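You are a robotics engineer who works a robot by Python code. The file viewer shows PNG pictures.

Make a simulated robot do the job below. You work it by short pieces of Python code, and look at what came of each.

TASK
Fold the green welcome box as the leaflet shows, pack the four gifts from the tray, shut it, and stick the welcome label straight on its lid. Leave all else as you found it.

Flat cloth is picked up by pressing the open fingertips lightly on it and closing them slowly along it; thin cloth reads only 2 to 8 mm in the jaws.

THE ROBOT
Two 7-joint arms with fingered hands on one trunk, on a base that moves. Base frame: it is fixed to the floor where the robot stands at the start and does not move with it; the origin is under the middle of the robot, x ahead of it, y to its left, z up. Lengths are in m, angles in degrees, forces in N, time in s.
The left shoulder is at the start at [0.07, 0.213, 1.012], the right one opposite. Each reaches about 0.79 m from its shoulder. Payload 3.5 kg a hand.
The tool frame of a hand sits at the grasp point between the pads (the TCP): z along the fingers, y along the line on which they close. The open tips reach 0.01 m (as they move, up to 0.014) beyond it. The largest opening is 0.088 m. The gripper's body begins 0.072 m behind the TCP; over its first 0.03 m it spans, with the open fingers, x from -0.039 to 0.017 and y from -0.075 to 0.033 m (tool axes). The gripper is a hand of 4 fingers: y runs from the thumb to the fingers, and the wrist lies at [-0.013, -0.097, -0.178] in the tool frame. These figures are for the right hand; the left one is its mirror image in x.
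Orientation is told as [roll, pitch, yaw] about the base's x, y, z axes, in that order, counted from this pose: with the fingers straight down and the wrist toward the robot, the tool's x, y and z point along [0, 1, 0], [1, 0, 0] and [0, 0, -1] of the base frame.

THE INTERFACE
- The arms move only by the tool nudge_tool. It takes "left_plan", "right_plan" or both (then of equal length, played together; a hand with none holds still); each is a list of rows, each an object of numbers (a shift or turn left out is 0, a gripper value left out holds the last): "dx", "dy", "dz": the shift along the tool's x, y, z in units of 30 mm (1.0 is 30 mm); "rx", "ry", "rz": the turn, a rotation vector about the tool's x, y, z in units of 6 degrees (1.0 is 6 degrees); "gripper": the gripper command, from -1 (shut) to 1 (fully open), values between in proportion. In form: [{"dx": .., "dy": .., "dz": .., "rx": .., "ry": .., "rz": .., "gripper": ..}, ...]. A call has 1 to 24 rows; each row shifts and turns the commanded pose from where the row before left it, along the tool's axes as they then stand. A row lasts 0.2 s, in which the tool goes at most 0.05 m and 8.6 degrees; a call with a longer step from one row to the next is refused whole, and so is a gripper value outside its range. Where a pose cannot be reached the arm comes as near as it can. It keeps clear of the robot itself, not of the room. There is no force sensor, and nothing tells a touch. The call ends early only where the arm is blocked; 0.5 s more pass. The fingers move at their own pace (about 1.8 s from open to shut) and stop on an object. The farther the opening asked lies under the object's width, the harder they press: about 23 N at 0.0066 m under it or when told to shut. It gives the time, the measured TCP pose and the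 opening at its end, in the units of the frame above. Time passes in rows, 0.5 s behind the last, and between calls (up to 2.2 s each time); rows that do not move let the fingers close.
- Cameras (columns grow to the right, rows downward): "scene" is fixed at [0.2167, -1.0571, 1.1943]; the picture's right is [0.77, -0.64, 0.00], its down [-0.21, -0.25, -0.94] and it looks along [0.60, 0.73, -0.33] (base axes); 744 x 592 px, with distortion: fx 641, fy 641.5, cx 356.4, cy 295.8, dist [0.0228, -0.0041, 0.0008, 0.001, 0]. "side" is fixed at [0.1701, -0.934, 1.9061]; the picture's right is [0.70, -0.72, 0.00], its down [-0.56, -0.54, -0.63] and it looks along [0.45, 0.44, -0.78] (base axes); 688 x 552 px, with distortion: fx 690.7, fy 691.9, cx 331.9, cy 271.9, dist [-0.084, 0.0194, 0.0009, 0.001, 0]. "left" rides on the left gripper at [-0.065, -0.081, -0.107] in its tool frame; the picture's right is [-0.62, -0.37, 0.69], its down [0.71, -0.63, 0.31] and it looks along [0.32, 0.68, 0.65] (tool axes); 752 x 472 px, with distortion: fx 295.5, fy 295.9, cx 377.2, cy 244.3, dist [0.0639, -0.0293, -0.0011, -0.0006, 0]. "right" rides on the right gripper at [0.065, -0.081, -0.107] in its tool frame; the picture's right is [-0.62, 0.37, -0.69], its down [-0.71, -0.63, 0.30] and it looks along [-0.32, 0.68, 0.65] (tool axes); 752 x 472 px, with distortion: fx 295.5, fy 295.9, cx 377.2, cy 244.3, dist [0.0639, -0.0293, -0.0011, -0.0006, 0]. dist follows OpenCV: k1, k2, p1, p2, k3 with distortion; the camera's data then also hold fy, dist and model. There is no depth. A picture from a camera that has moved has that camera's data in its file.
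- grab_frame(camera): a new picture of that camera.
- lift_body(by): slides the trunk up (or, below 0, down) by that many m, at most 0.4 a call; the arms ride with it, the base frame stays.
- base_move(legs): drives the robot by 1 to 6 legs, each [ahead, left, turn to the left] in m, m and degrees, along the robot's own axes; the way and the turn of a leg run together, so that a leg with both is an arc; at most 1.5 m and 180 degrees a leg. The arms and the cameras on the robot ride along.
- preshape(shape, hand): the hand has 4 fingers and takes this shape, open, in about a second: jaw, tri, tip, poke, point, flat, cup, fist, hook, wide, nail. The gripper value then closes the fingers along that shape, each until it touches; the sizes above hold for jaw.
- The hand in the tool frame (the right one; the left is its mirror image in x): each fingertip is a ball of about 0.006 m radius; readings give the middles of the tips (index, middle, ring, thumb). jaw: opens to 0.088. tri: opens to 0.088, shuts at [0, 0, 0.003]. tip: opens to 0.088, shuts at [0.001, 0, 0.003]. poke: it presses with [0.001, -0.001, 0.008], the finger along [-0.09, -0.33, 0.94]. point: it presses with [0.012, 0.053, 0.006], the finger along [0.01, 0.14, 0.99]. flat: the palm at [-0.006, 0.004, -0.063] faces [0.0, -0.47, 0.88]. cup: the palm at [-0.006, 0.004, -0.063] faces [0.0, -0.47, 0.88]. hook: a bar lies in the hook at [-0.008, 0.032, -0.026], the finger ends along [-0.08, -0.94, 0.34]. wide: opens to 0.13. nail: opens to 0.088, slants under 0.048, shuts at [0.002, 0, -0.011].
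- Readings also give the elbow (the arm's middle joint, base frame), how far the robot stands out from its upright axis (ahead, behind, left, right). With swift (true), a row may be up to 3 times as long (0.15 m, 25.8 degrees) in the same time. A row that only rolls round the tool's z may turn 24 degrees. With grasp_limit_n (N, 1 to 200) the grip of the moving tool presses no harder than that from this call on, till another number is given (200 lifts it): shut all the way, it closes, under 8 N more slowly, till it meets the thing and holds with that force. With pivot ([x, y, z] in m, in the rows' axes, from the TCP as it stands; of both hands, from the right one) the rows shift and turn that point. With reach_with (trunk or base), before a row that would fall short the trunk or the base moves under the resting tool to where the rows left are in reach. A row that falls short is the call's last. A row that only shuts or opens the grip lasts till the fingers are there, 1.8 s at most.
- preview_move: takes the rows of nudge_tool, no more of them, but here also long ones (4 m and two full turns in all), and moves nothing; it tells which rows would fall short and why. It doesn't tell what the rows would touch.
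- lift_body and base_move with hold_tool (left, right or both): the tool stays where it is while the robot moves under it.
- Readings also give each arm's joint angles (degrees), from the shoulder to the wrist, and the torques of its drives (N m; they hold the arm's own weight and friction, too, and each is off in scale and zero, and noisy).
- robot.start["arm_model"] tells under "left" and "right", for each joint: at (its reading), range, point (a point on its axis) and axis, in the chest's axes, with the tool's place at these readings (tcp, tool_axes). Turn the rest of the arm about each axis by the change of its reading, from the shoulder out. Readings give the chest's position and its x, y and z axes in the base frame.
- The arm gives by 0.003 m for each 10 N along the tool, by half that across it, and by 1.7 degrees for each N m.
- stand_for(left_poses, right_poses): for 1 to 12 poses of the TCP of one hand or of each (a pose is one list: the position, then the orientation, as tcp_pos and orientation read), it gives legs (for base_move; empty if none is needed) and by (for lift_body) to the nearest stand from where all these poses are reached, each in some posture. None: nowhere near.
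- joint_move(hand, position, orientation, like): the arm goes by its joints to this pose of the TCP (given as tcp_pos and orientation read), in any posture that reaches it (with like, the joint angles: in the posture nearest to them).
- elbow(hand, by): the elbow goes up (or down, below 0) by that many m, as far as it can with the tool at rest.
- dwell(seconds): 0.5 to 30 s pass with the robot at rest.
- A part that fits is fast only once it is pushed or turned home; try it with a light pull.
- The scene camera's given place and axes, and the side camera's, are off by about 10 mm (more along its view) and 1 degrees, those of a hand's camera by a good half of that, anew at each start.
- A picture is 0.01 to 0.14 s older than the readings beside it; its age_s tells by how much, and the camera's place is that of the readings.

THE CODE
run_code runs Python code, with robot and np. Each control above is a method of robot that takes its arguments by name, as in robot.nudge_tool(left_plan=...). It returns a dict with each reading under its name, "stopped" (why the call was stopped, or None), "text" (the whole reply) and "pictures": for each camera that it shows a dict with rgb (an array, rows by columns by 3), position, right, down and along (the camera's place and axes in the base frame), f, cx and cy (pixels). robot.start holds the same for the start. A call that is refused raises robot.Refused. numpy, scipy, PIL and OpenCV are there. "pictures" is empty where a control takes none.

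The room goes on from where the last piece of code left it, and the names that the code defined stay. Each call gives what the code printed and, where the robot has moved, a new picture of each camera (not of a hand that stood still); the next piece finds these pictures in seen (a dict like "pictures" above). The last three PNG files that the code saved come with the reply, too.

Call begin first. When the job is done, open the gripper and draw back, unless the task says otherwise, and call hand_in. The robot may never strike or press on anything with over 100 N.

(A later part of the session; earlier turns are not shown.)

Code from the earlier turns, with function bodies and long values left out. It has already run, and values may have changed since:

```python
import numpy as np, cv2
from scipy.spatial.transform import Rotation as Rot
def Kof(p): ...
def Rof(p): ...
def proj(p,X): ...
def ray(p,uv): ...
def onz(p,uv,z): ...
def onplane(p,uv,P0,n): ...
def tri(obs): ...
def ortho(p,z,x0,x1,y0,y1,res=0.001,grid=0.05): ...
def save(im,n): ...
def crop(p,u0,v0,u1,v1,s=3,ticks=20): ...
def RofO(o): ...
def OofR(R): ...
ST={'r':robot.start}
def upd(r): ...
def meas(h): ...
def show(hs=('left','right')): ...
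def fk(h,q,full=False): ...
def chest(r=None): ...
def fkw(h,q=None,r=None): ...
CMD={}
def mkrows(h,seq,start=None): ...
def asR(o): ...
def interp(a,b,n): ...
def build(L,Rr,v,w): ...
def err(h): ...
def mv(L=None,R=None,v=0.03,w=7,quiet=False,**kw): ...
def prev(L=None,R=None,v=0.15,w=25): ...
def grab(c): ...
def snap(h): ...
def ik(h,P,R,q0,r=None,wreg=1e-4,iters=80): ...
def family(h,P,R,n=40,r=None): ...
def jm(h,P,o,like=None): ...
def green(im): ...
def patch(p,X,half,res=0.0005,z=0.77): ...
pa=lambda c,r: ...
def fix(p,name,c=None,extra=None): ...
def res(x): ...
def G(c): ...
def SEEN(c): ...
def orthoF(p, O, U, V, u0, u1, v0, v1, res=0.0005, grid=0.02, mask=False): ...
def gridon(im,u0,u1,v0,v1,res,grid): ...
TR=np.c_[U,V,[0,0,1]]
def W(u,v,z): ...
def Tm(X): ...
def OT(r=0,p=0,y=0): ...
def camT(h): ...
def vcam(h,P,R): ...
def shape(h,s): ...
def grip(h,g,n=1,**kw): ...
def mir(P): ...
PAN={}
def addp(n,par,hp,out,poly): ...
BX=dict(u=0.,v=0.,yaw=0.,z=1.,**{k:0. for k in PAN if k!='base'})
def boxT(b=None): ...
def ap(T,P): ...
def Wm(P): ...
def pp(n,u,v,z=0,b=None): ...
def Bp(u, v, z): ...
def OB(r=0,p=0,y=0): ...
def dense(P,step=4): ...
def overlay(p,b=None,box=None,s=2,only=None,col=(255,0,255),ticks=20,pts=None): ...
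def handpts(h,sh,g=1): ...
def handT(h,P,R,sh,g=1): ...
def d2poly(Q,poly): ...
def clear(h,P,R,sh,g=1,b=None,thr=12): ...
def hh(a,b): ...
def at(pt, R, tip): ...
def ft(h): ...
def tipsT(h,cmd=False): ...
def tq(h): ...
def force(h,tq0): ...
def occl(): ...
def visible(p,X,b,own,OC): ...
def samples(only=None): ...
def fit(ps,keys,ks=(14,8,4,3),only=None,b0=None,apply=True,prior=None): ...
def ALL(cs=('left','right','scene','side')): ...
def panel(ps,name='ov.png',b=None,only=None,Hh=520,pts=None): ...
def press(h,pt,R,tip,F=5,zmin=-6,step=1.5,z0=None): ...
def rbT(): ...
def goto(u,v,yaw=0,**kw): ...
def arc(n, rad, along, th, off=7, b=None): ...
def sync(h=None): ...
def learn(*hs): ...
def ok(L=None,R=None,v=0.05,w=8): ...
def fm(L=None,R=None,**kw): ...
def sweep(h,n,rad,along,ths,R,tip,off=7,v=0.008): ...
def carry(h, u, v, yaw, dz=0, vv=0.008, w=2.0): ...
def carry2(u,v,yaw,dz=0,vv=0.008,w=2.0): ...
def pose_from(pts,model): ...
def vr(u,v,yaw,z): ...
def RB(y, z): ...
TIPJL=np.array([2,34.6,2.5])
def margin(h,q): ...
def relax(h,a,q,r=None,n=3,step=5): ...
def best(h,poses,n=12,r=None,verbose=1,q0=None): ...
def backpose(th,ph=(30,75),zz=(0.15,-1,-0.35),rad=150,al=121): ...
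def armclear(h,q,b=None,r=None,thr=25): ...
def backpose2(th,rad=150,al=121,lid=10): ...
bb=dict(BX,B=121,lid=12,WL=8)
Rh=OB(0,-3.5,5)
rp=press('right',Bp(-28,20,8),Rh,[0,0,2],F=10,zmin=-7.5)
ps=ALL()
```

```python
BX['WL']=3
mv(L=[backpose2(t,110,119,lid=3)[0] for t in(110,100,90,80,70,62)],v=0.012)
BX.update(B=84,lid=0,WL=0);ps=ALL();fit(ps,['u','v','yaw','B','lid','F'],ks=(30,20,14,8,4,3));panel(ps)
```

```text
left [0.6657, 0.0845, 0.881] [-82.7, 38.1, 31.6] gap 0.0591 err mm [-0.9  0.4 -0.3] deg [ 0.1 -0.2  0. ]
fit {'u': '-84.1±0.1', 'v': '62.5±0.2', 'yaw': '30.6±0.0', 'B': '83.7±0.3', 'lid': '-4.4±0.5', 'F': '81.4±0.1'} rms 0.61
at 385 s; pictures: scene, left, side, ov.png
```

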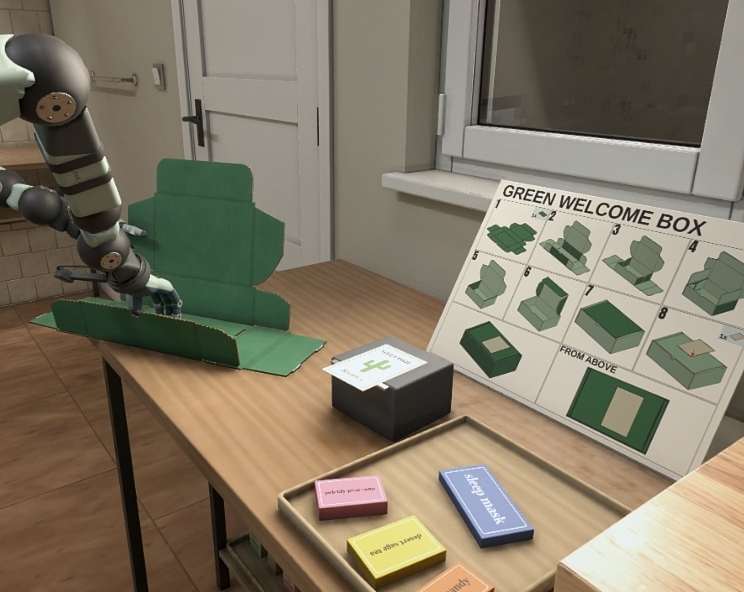

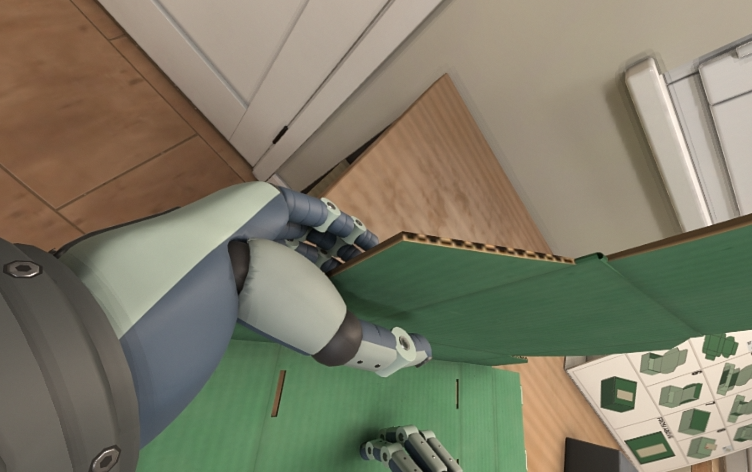

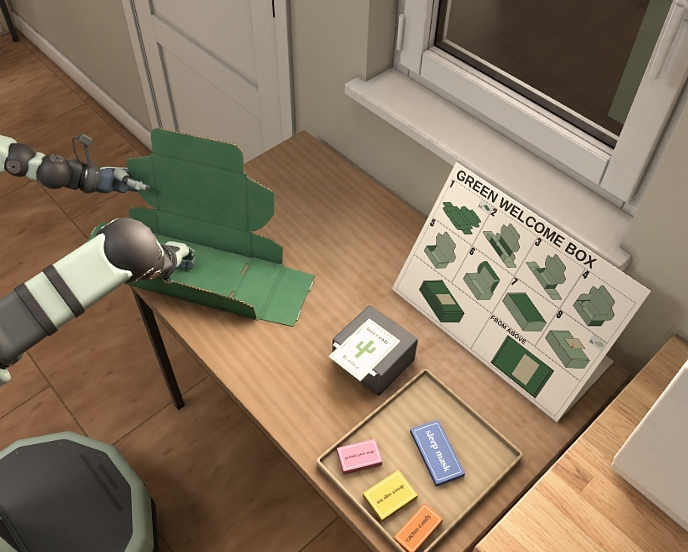

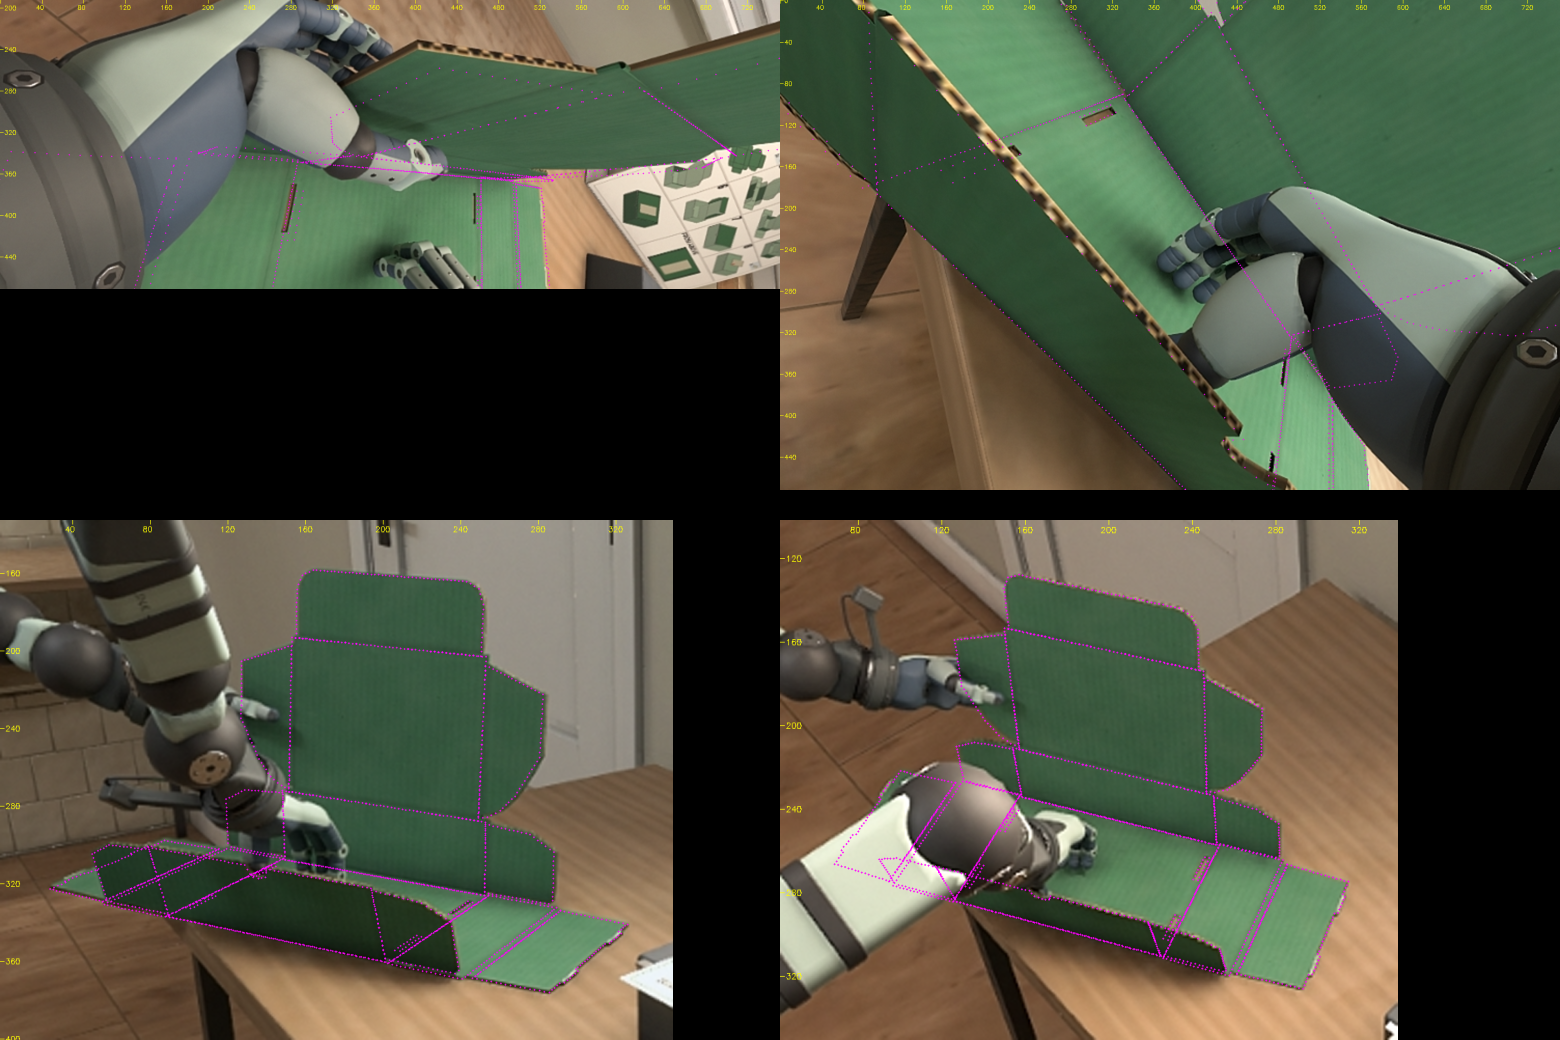

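```python
mv(L=[backpose2(t,110,119,lid=6)[0] for t in(75,85,95,105,112,118,122.5)],v=0.011)
BX.update(B=124,lid=6,WL=3);ps=ALL();fit(ps,['B','lid'],ks=(14,8,4,3));panel(ps,'a.png')
mv(L=[backpose2(t,110,119,lid=3)[0] for t in(115,105,95,85,78,72)],v=0.012)
vB=TR@Rot.from_euler('z',BX['yaw'],degrees=True).apply([0,1,0])
mv(L=(CMD['left'][0]+vB*0.08,None),v=0.02)
BX.update(B=88,lid=-1,WL=0);ps=ALL();fit(ps,['u','v','yaw','B','lid','F'],ks=(20,14,8,4,3));panel(ps)
```

```text
left [0.5613, 0.0319, 0.8735] [-84.1, 20.0, 29.2] gap 0.0561 err mm [ 1.1  1.8 -0.4] deg [ 0.1 -0.6 -0.2]
fit {'B': '123.9±0.2', 'lid': '6.0±0.3'} rms 0.8
left [0.65, 0.0767, 0.8887] [-83.2, 35.2, 31.4] gap 0.0591 err mm [-0.1  1.   0.1] deg [-0.1 -0.2  0.1]
left [0.612, 0.1485, 0.8894] [-83.0, 35.4, 31.5] gap 0.0592 err mm [-1.4  1.7  0.8] deg [-0.   0.   0.1]
fit {'u': '-84.7±0.1', 'v': '63.0±0.2', 'yaw': '30.4±0.0', 'B': '91.0±0.3', 'lid': '-2.2±0.5', 'F': '83.7±0.1'} rms 0.69
at 392 s; pictures: scene, left, side, a.png, ov.png
```

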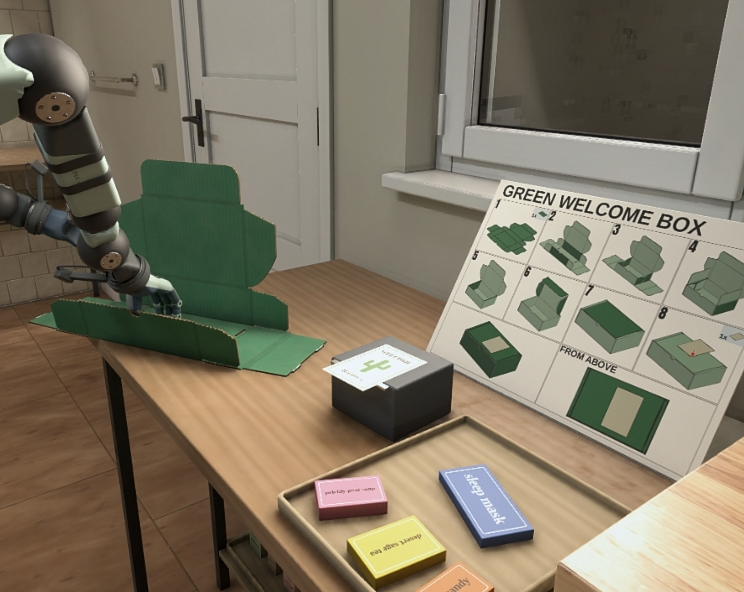

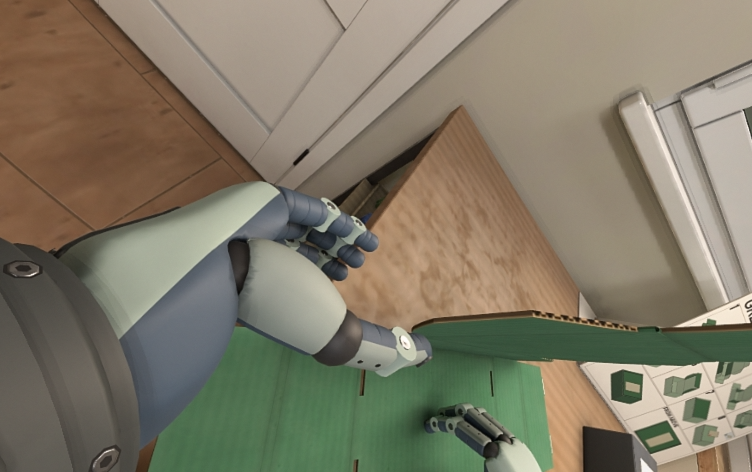

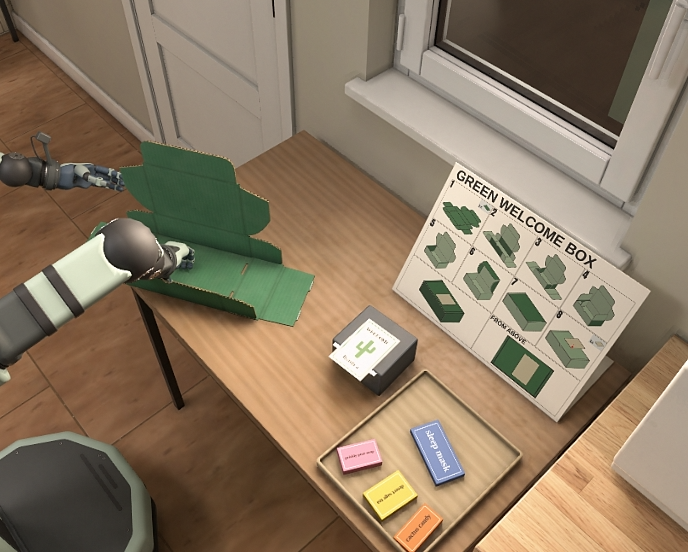

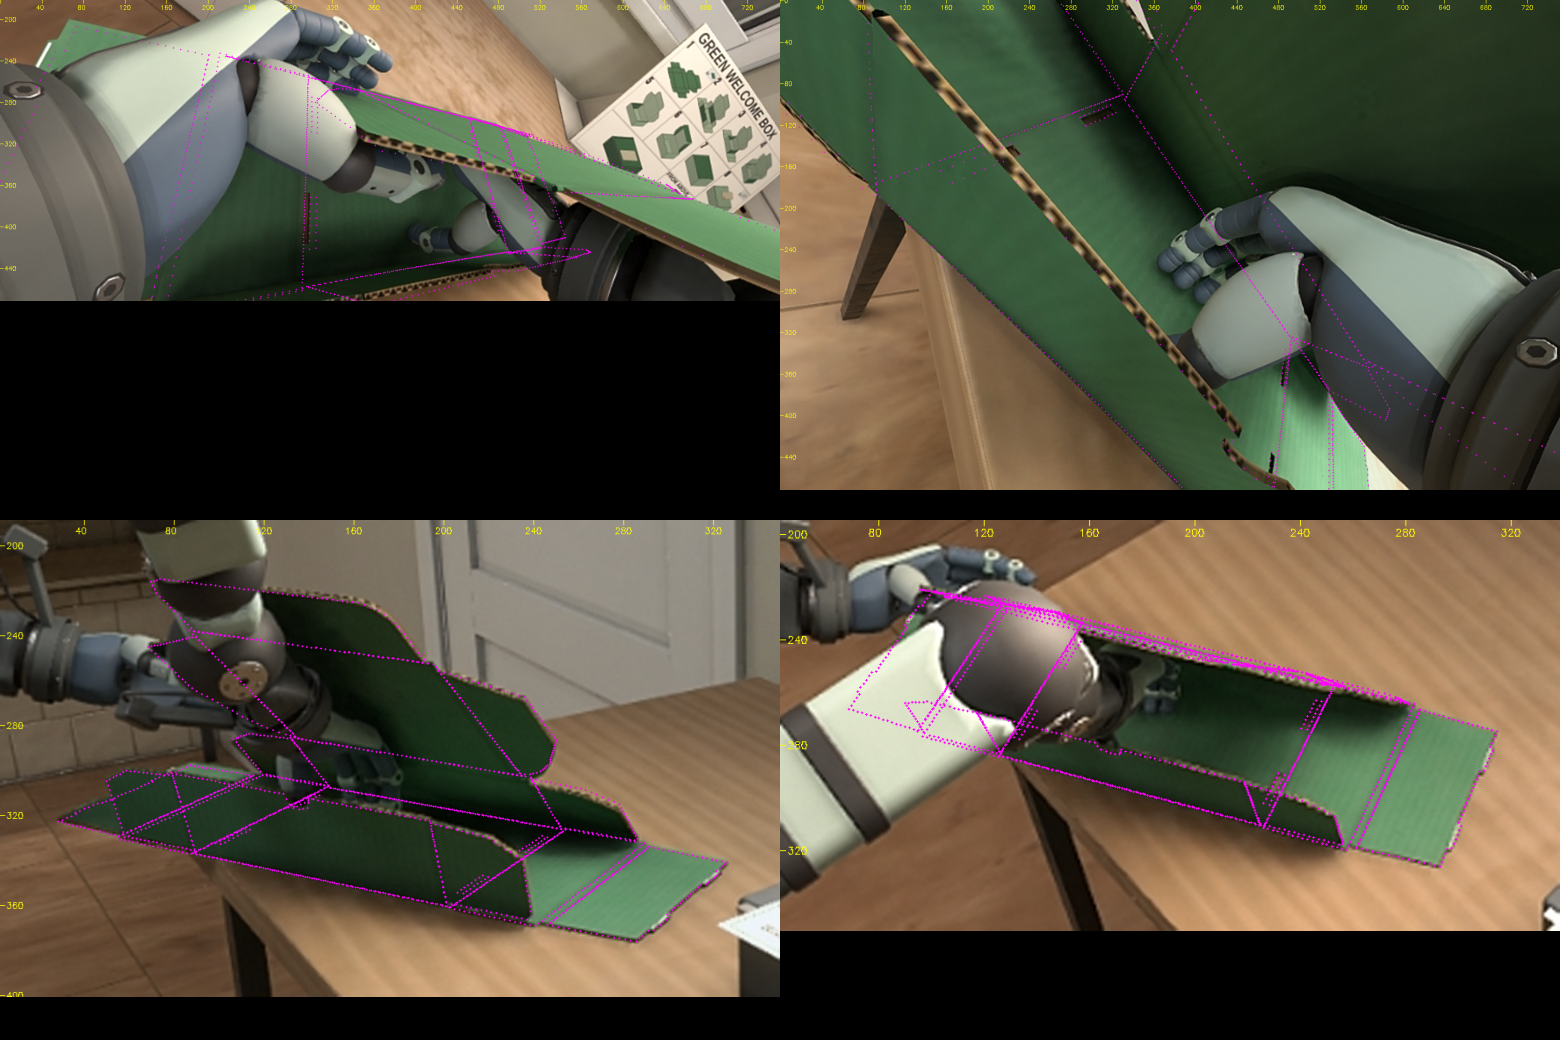

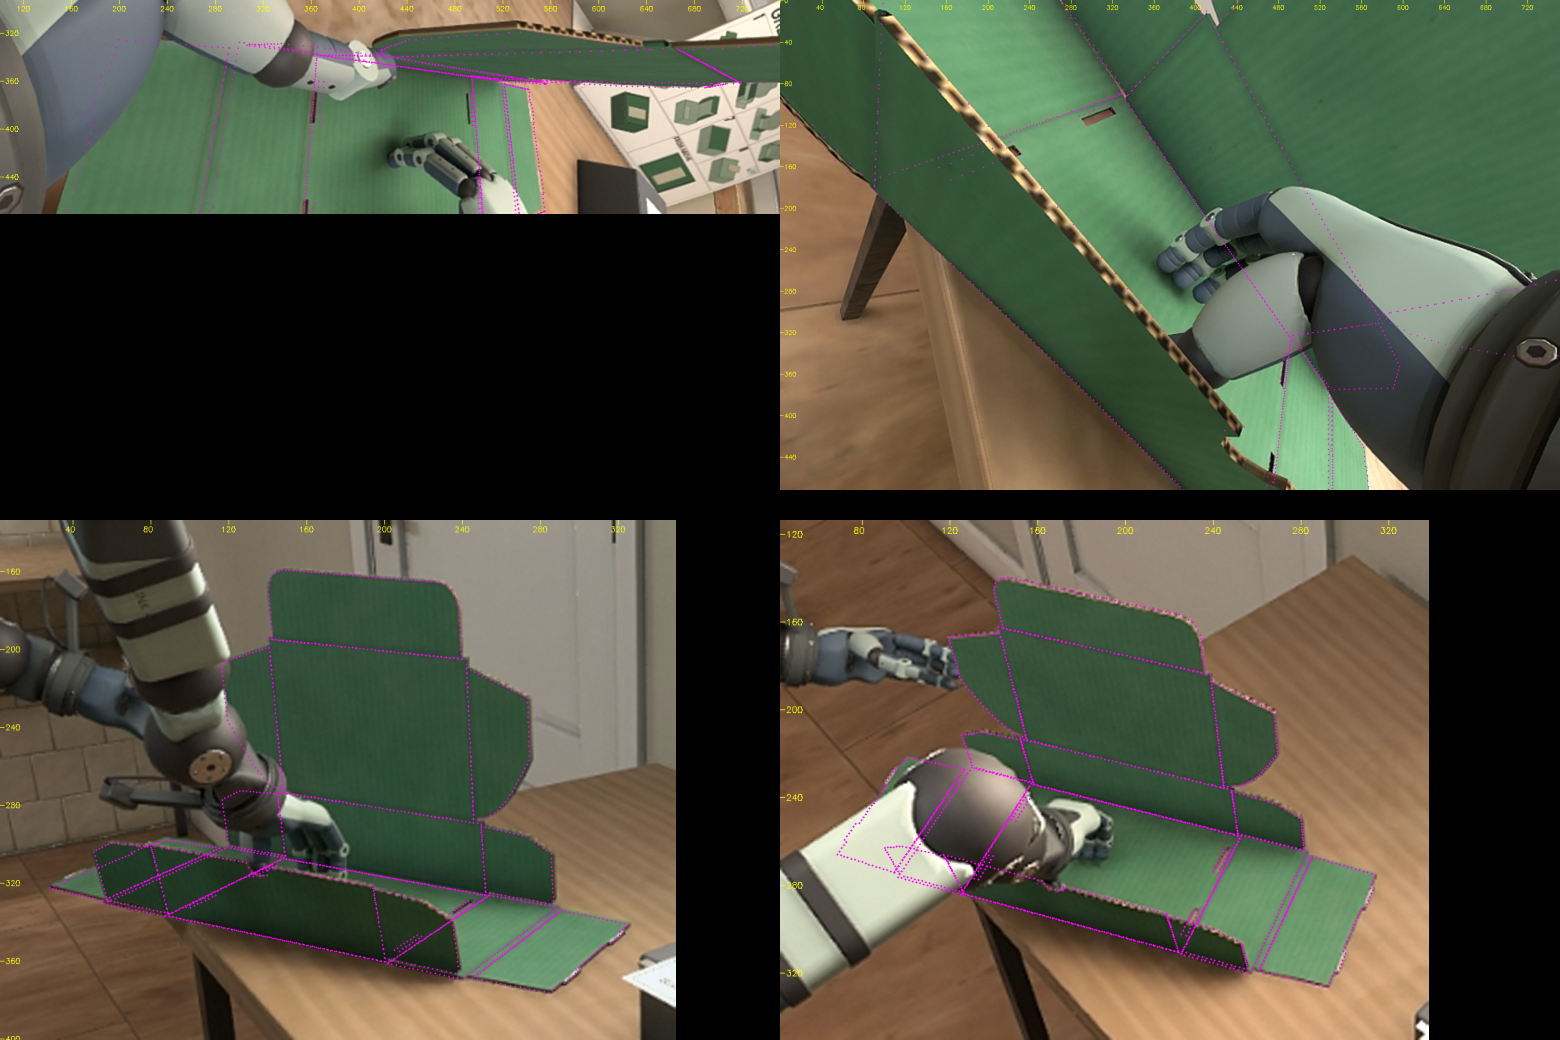

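```python
mv(R=at(rp+[0,0,25],Rh,[0,0,2]),v=0.01,quiet=True)
fm(R=at(Bp(-30,10,95),OB(0,-4,0),[0,0,2]),L=(CMD['left'][0]+[-0.02,0.06,0.10],None))
q=best('left',[(W(-120,330,190),OT(0,0,-30))],q0=[120,40,45,110,40,20,-40])
jm('left',W(-120,330,190),OT(0,0,-30),q)
grip('right',-0.1)
Rg=OB(0,BX['F']-90,0);gp=pp('F',-74.5-42,-28)
fm(R=at(gp+[0,0,55],Rg,[0,-1,2]))
ps=ALL();fit(ps,['u','v','yaw','F','B']);gp=pp('F',-74.5-42,-28)
fm(R=at(gp,Rg,[0,-1,2]),v=0.015)
grip('right',-1,grasp_limit_n=12)
ps=ALL();fit(ps,['u','v','yaw','F'])
carry('right',-105,66,15)
robot.dwell(seconds=1.0)
ps=ALL();fit(ps,['u','v','yaw','F'],ks=(30,20,14,8,4,3));panel(ps)
```

```text
left [0.5923, 0.2051, 0.9879] [-82.9, 35.4, 31.5] gap 0.0592 err mm [-1.1 -1.7 -0.7] deg [0.  0.1 0. ]
right [0.5929, -0.0756, 0.8612] [0.0, -3.8, 27.2] gap 0.0386 err mm [-1.8 -0.5  1.4] deg [-0.1  0.2  0.1]
  left 40 [125.  60.  51. 104.  43.  -6. -74.] [125.  60.  51. 104.  43.  -6. -74.] 457
left jm err (array([-0.0003,  0.0005,  0.001 ]), array([ 0.0836, -0.0549, -0.0166])) None [127.1, 60.7, 49.0, 105.7, 41.4, -5.6, -73.5]
right [0.5695, -0.1318, 0.8636] [0.1, -6.3, 27.2] gap 0.0386 err mm [ 0.4 -0.9  1. ] deg [0.1 0.1 0.1]
fit {'u': '-84.1±0.1', 'v': '62.3±0.1', 'yaw': '30.6±0.0', 'F': '83.2±0.2', 'B': '91.4±0.1'} rms 0.63
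right [0.5702, -0.1327, 0.8072] [0.2, -6.0, 27.3] gap 0.0386 err mm [ 0.6 -0.7 -0.4] deg [0.  0.4 0.2]
fit {'u': '-82.9±0.1', 'v': '61.8±0.1', 'yaw': '30.3±0.0', 'F': '81.7±0.1'} rms 0.56
right [0.5356, -0.1098, 0.8083] [0.2, -6.1, 11.8] gap 0.0 err mm [ 1.7 -0.6  0.7] deg [ 0.1  0.2 -0. ]
fit {'u': '-103.2±0.1', 'v': '64.2±0.2', 'yaw': '13.9±0.0', 'F': '81.8±0.1'} rms 0.73
at 405 s; pictures: scene, right, left, side, ov.png
```

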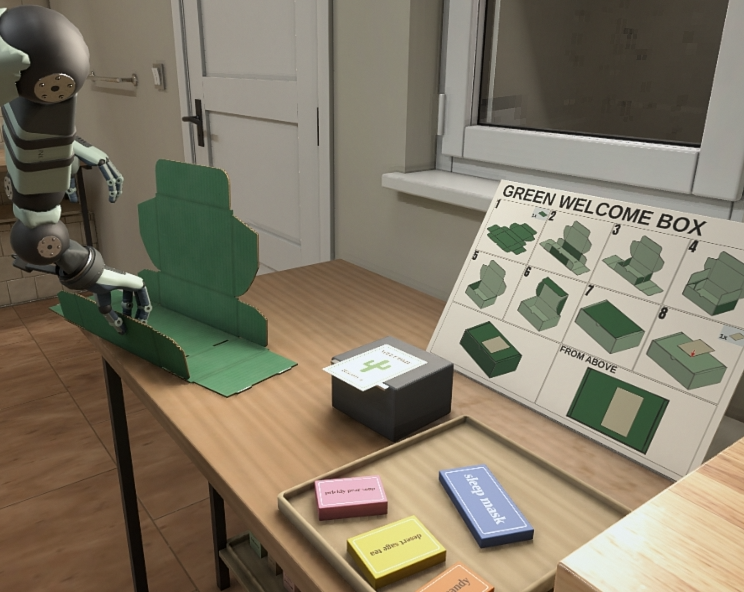

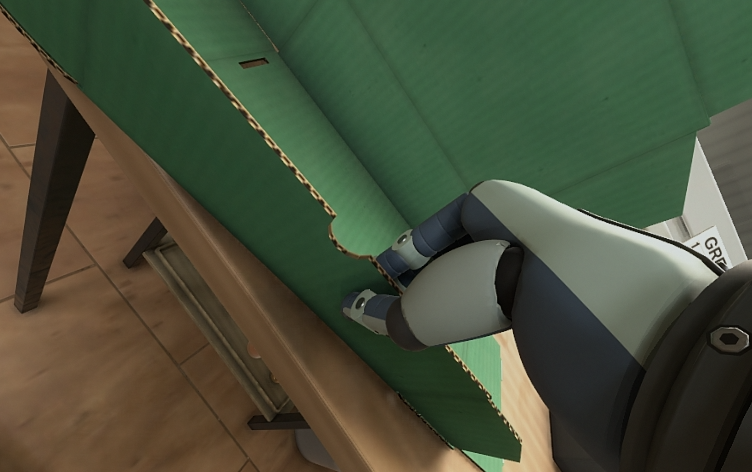

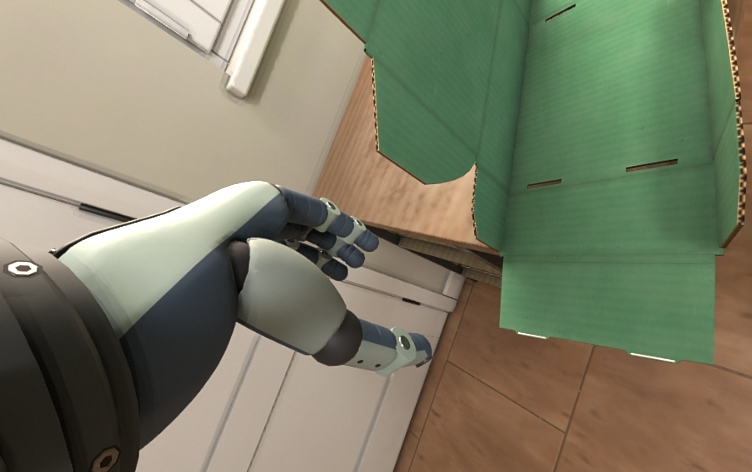

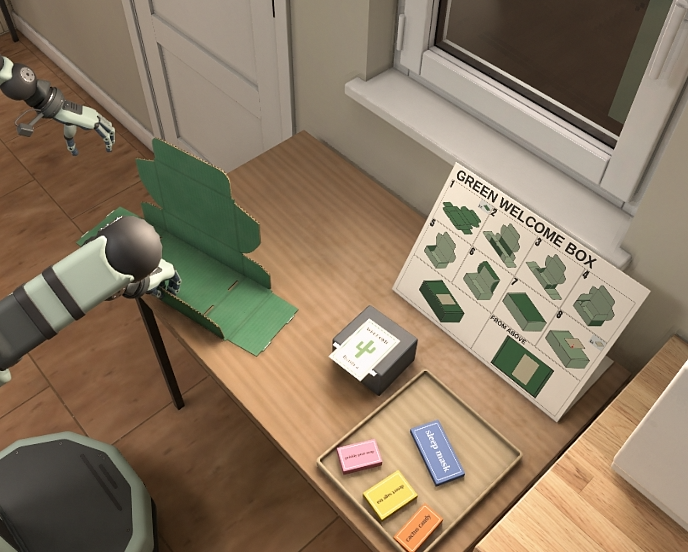

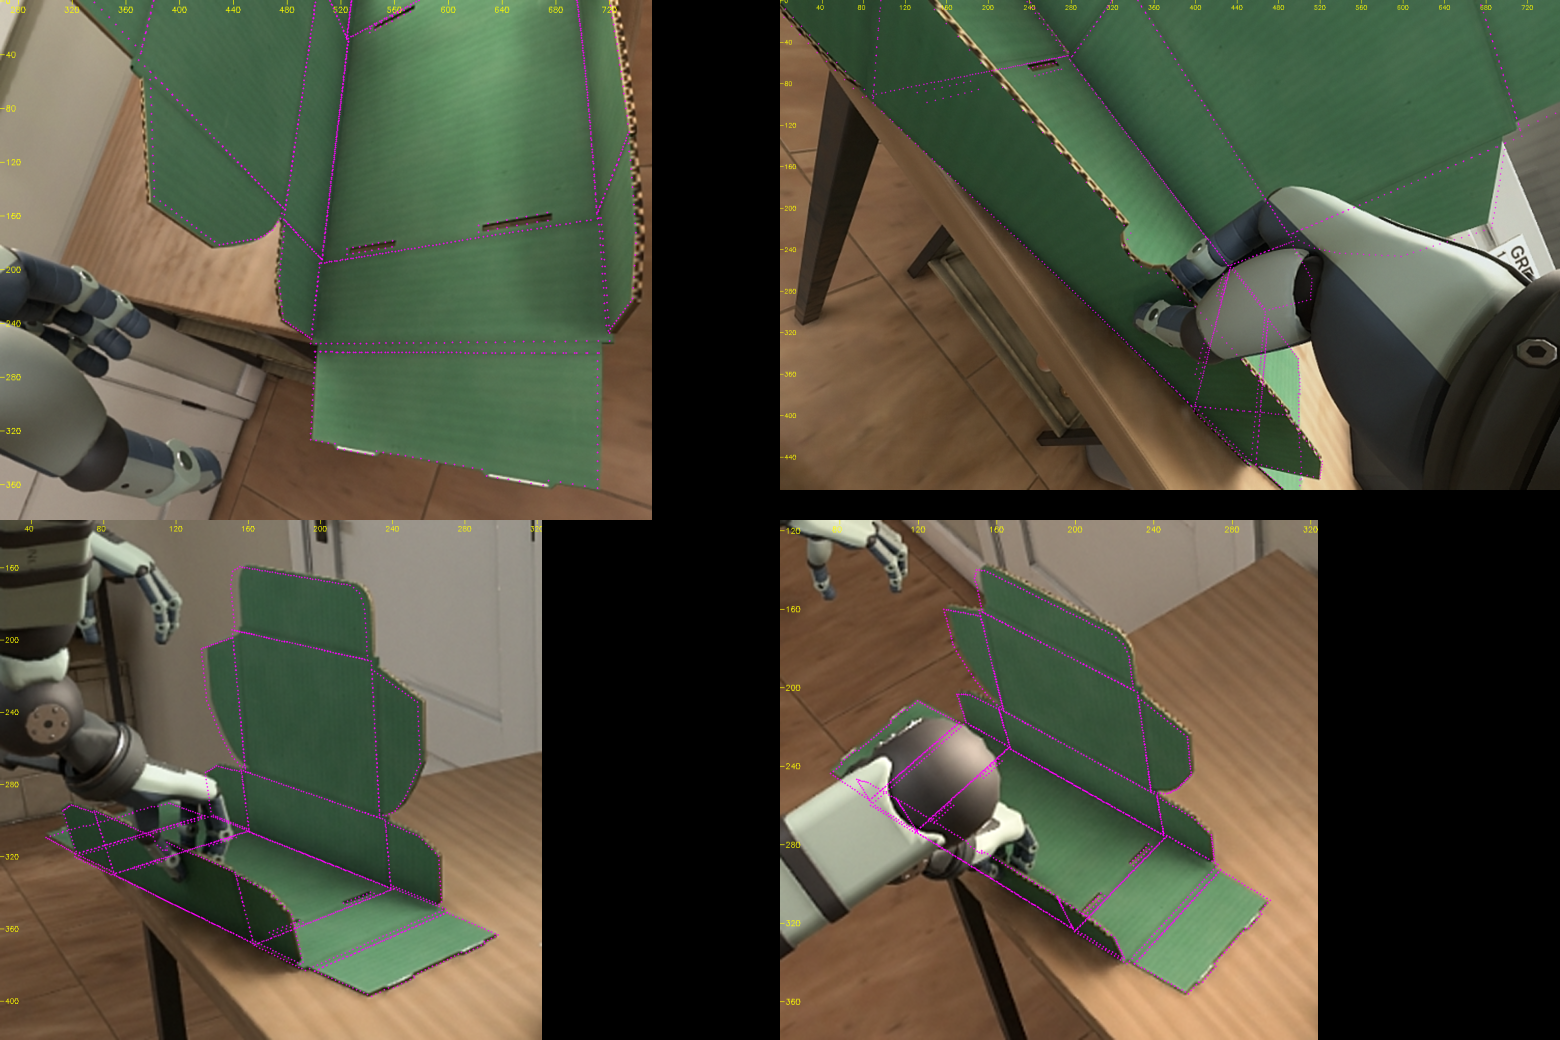

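```python
carry('right',-108,68,0.5)
upd(robot.dwell(seconds=1.0))
grip('right',-0.2);mv(R=(CMD['right'][0]+[0,0,0.07],None),v=0.02)
ps=ALL();fit(ps,['u','v','yaw','F','B','lid'],ks=(30,20,14,8,4,3))
shape('left','point');grip('right',1);print(ft('left'))
TIPP={'left':np.array([-11,54,-0.5]),'right':np.array([11,54,-0.5])}
Rr=OB(0,-1.5,80);hp=Bp(5,-25,7);hold=at(hp,Rr,[0,0,2])
Rl=OB(0,-25,-35)
for th in[80,100,121]:
    p,bb=arc('F',54,35,th);a=at(p,Rl,TIPP['left']);print(th,clear('left',*a,'point',b=bb),clear('right',*hold,'jaw',1,b=bb,thr=20),hh((*a,'point'),(*hold,'jaw')))
path=[at(Bp(-125,60,110),Rl,TIPP['left'])]+[at(arc('F',54,35,th)[0],Rl,TIPP['left']) for th in(65,90,121)]
print(ok(L=path),ok(R=[at(hp+[0,0,100],Rr,[0,0,2]),hold]));best('left',path,q0=ST['r']['left_joint angles']);panel(ps)
```

```text
right [0.5213, -0.0871, 0.8075] [0.1, -6.2, -1.6] gap 0.0 err mm [-0.5 -0.1 -0.1] deg [ 0.1  0.1 -0.1]
right [0.5214, -0.0882, 0.8783] [0.0, -6.2, -1.5] gap 0.0365 err mm [-0.4 -1.2  0.7] deg [-0.   0.1  0. ]
fit {'u': '-112.0±0.1', 'v': '72.3±0.1', 'yaw': '2.7±0.0', 'F': '82.6±0.1', 'B': '86.3±0.3', 'lid': '0.9±0.4'} rms 0.62
[[-12.8  52.8  -0.1]
 [  7.8  -5.  -49.1]
 [ 21.4  -7.7 -53.4]
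 [-14.9  26.2 -22.9]]
80 {'F': (-0.1, 'index')} {'base': (-1.3, 'thumb'), 'table': (0.7, 'thumb')} (84.9, 'index', 'index')
100 {'F': (-0.2, 'index')} {'base': (-1.3, 'thumb'), 'table': (0.7, 'thumb')} (66.3, 'index', 'index')
121 {'F': (-0.4, 'index')} {'base': (-1.3, 'thumb'), 'table': (0.7, 'thumb')} (47.4, 'index', 'index')
True True
  left none
at 419 s; pictures: scene, right, left, side, ov.png
```

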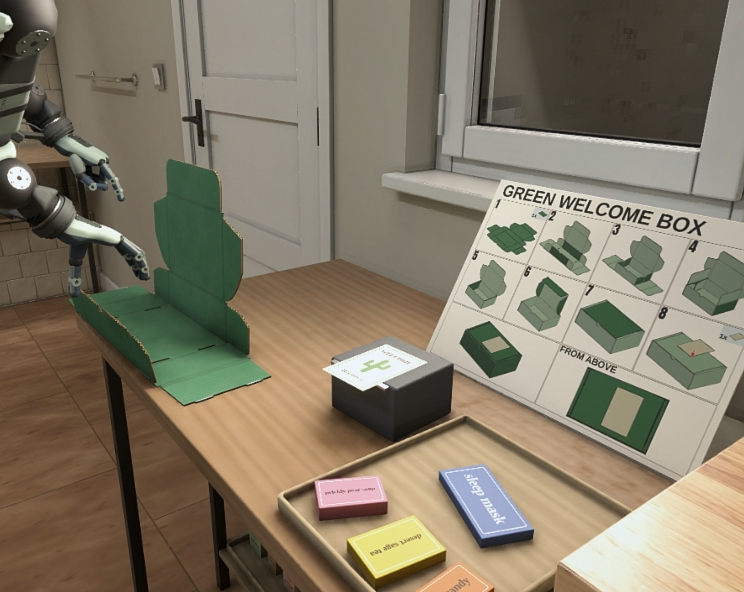

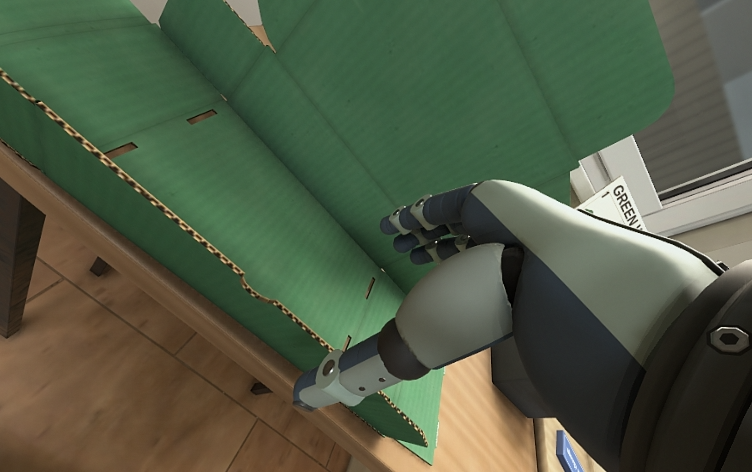

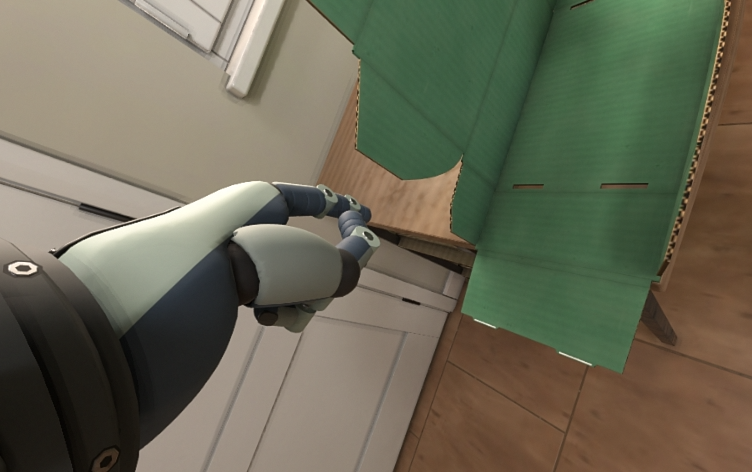

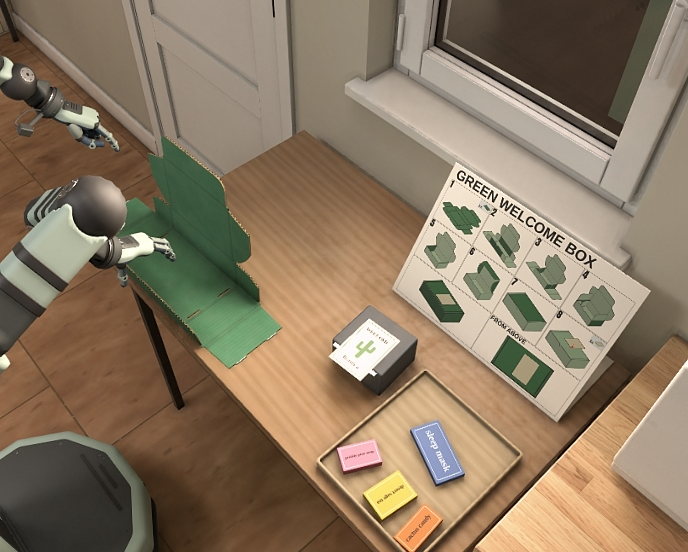

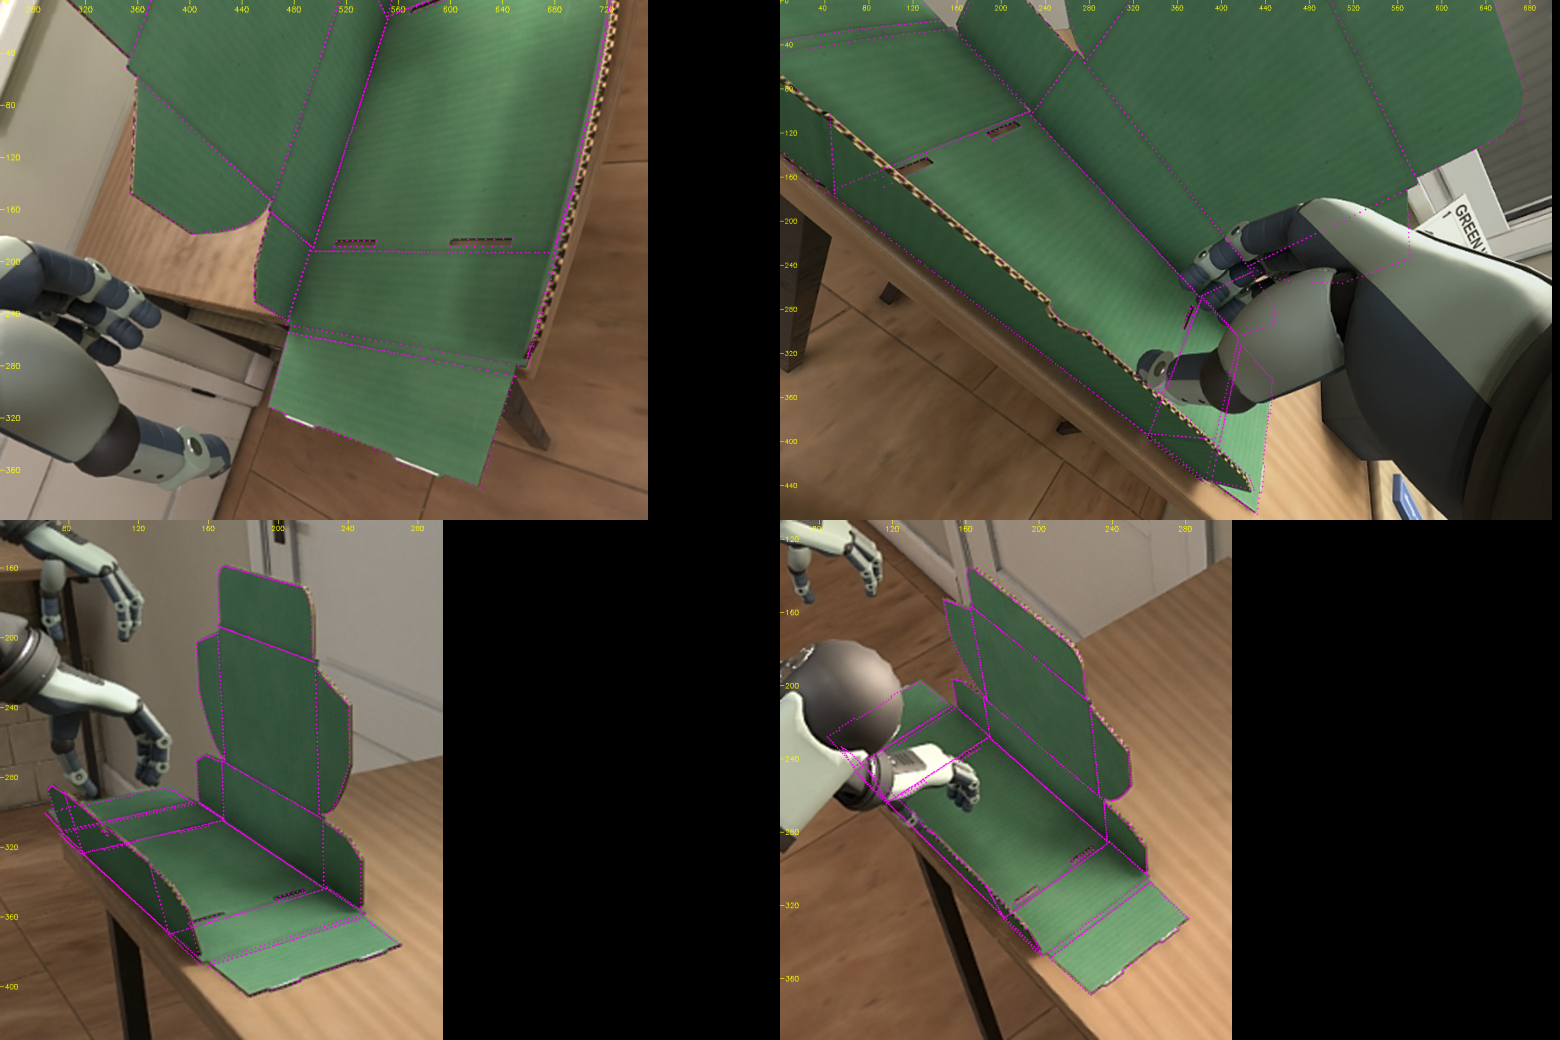

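```python
def earpose(n,th,h,yaw,pit=-20,rad=54,zz=34,roll=0):
    s=-1 if n[1]=='F' else 1
    p,bb=arc(n,rad,s*(74.5+zz),th);return at(p,OB(roll,pit,yaw),TIPP[h]),bb
BXs=dict(BX)
BX.update(F=88)
for n,yaws in[('eFL',(-70,-70)),('eFL',(-60,-100)),('eBL',(-90,-90)),('eBL',(-90,-60)),('eBL',(-100,-75))]:
    print(n,yaws)
    if n=='eBL':BX['eFL']=88
    for th in(-15,0,30,60,90,110,122):
        a,bb=earpose(n,th,'left',np.interp(th,[0,122],yaws));
        if th<0: bb[n]=0
        print('  ',th,clear('left',*a,'point',b=bb,thr=6))
BX.clear();BX.update(BXs)
```

```text
eFL (-70, -70)
   -15 {}
   0 {'eFL': (-1.3, 'index')}
   30 {'eFL': (-0.1, 'index')}
   60 {'eFL': (-0.2, 'index')}
   90 {'eFL': (-0.2, 'index')}
   110 {'eFL': (-0.1, 'index')}
   122 {'eFL': (-0.1, 'index')}
eFL (-60, -100)
   -15 {}
   0 {'eFL': (-0.2, 'index')}
   30 {'eFL': (-0.1, 'index')}
   60 {'eFL': (-0.2, 'index')}
   90 {'eFL': (-0.2, 'index')}
   110 {'eFL': (-0.2, 'index')}
   122 {'eFL': (-0.2, 'index')}
eBL (-90, -90)
   -15 {}
   0 {'eBL': (-0.8, 'index')}
   30 {'eBL': (-0.1, 'index')}
   60 {'eBL': (-0.1, 'index')}
   90 {'eBL': (-0.2, 'index')}
   110 {'eBL': (-0.2, 'index')}
   122 {'eBL': (-0.2, 'index')}
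eBL (-90, -60)
   -15 {}
   0 {'eBL': (-0.8, 'index')}
   30 {'eBL': (-0.0, 'index')}
   60 {'eBL': (-0.1, 'index')}
   90 {'eBL': (-0.2, 'index')}
   110 {'eBL': (-0.2, 'index')}
   122 {'eFL': (5.8, 'thumb'), 'eBL': (-0.2, 'index')}
eBL (-100, -75)
   -15 {}
   0 {'eBL': (0.0, 'index')}
   30 {'eBL': (-0.1, 'index')}
   60 {'eBL': (-0.1, 'index')}
   90 {'eBL': (-0.2, 'index')}
   110 {'eBL': (-0.2, 'index')}
   122 {'eBL': (-0.2, 'index')}
at 419 s; pictures: none, as the robot has not moved
```

```python
def gcur(h):
    sh=ST['r'][h+'_shape'];return float(np.clip(ST['r'][h+'_finger_gap']/(0.13 if sh=='wide' else 0.088)*2-1,-1,1))
def chk(L=None,R=None,thr=4,ign=(),b=None):
    seq=build(L,R,0.012,6);bad={}
    n=len(next(iter(seq.values())))
    for i in range(n):
        cur={h:(seq[h][i][:2] if h in seq else CMD[h]) for h in('left','right')}
        for h in seq:
            for k,v in clear(h,*cur[h],ST['r'][h+'_shape'],gcur(h),b=b,thr=thr).items():
                if k not in ign and ((h,k) not in bad or v[0]<bad[(h,k)][0]): bad[(h,k)]=(*v,i,n)
        d=hh((*cur['left'],ST['r']['left_shape'],gcur('left')),(*cur['right'],ST['r']['right_shape'],gcur('right')))
        if d[0]<8 and ('hands' not in bad or d[0]<bad['hands'][0]): bad['hands']=(*d,i,n)
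    return bad
def sm(L=None,R=None,thr=4,ign=(),**kw):
    bad=chk(L,R,thr,ign)
    if bad: raise RuntimeError(f'would touch; nothing moved {bad}')
    return fm(L,R,**kw)
goto(-675,72)
ps=ALL();fit(ps,['u','v','yaw','F','B'])
Rr=OB(0,-1.5,70);hp=Bp(5,-25,7)
sm(R=[at(hp+[-40,0,110],Rr,[0,0,2]),at(hp+[0,0,100],Rr,[0,0,2])],quiet=True);sm(R=at(hp+[0,0,22],Rr,[0,0,2]))
rp=press('right',hp,Rr,[0,0,2],F=9,zmin=-7)
Rl=OB(0,-18,-55)
sm(L=[at(Bp(-120,150,130),Rl,TIPP['left']),at(Bp(-115,45,100),Rl,TIPP['left']),at(arc('F',54,40,62)[0],Rl,TIPP['left'])])
ps=ALL();fit(ps,['u','v','yaw','F'])
sweep('left','F',54,40,[75,85,95,105,112,118,123],Rl,TIPP['left'])
BX['F']=121;ps=ALL();fit(ps,['u','v','yaw','F']);panel(ps,'a.png')
sweep('left','F',54,40,[115,105,95,85,75,65],Rl,TIPP['left'])
BX['F']=89;ps=ALL();fit(ps,['u','v','yaw','F','B']);panel(ps);show()
```

```text
base [-671.6569   68.9674   -0.1166] None
fit {'u': '-110.4±0.1', 'v': '72.5±0.1', 'yaw': '2.8±0.0', 'F': '81.4±0.1', 'B': '86.7±0.1'} rms 0.54
right [0.6056, -0.0857, 0.7934] [-0.1, -1.5, 69.4] gap 0.0798 err mm [-0.1 -1.4 -0.4] deg [-0.  -0.1 -0.1]
right pressed dz -7.0 F [-2.4 -3.7 12.6]
left [0.4772, 0.0303, 0.7903] [0.2, -17.9, -55.7] gap 0.0 err mm [ 1.9  0.2 -0.7] deg [ 0.2 -0.1 -0.1]
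fit {'u': '-111.2±0.1', 'v': '73.4±0.2', 'yaw': '2.9±0.0', 'F': '83.3±0.1'} rms 0.62
fit {'u': '-109.8±0.0', 'v': '73.4±0.2', 'yaw': '2.1±0.0', 'F': '120.7±0.2'} rms 0.72
fit {'u': '-110.1±0.1', 'v': '73.5±0.2', 'yaw': '2.2±0.0', 'F': '86.7±0.1', 'B': '86.4±0.1'} rms 0.71
left [0.4809, 0.0317, 0.7928] [0.1, -17.9, -55.5] gap 0.0806 point q [90.8, 50.3, 43.5, 118.8, -10.8, 18.3, -102.0] elb [0.3382, 0.3796, 1.1206]
right [0.6059, -0.084, 0.7708] [-0.4, -1.6, 69.4] gap 0.0766 jaw q [92.6, 12.2, 43.7, 66.3, 6.3, -22.3, -87.5] elb [0.3828, -0.3107, 1.1286]
t 453.0 stopped None base [0.0405, -0.0306, -3.5] chest [0.0407, -0.0286, 1.1377]
at 455 s; pictures: scene, right, left, side, a.png, ov.png
```

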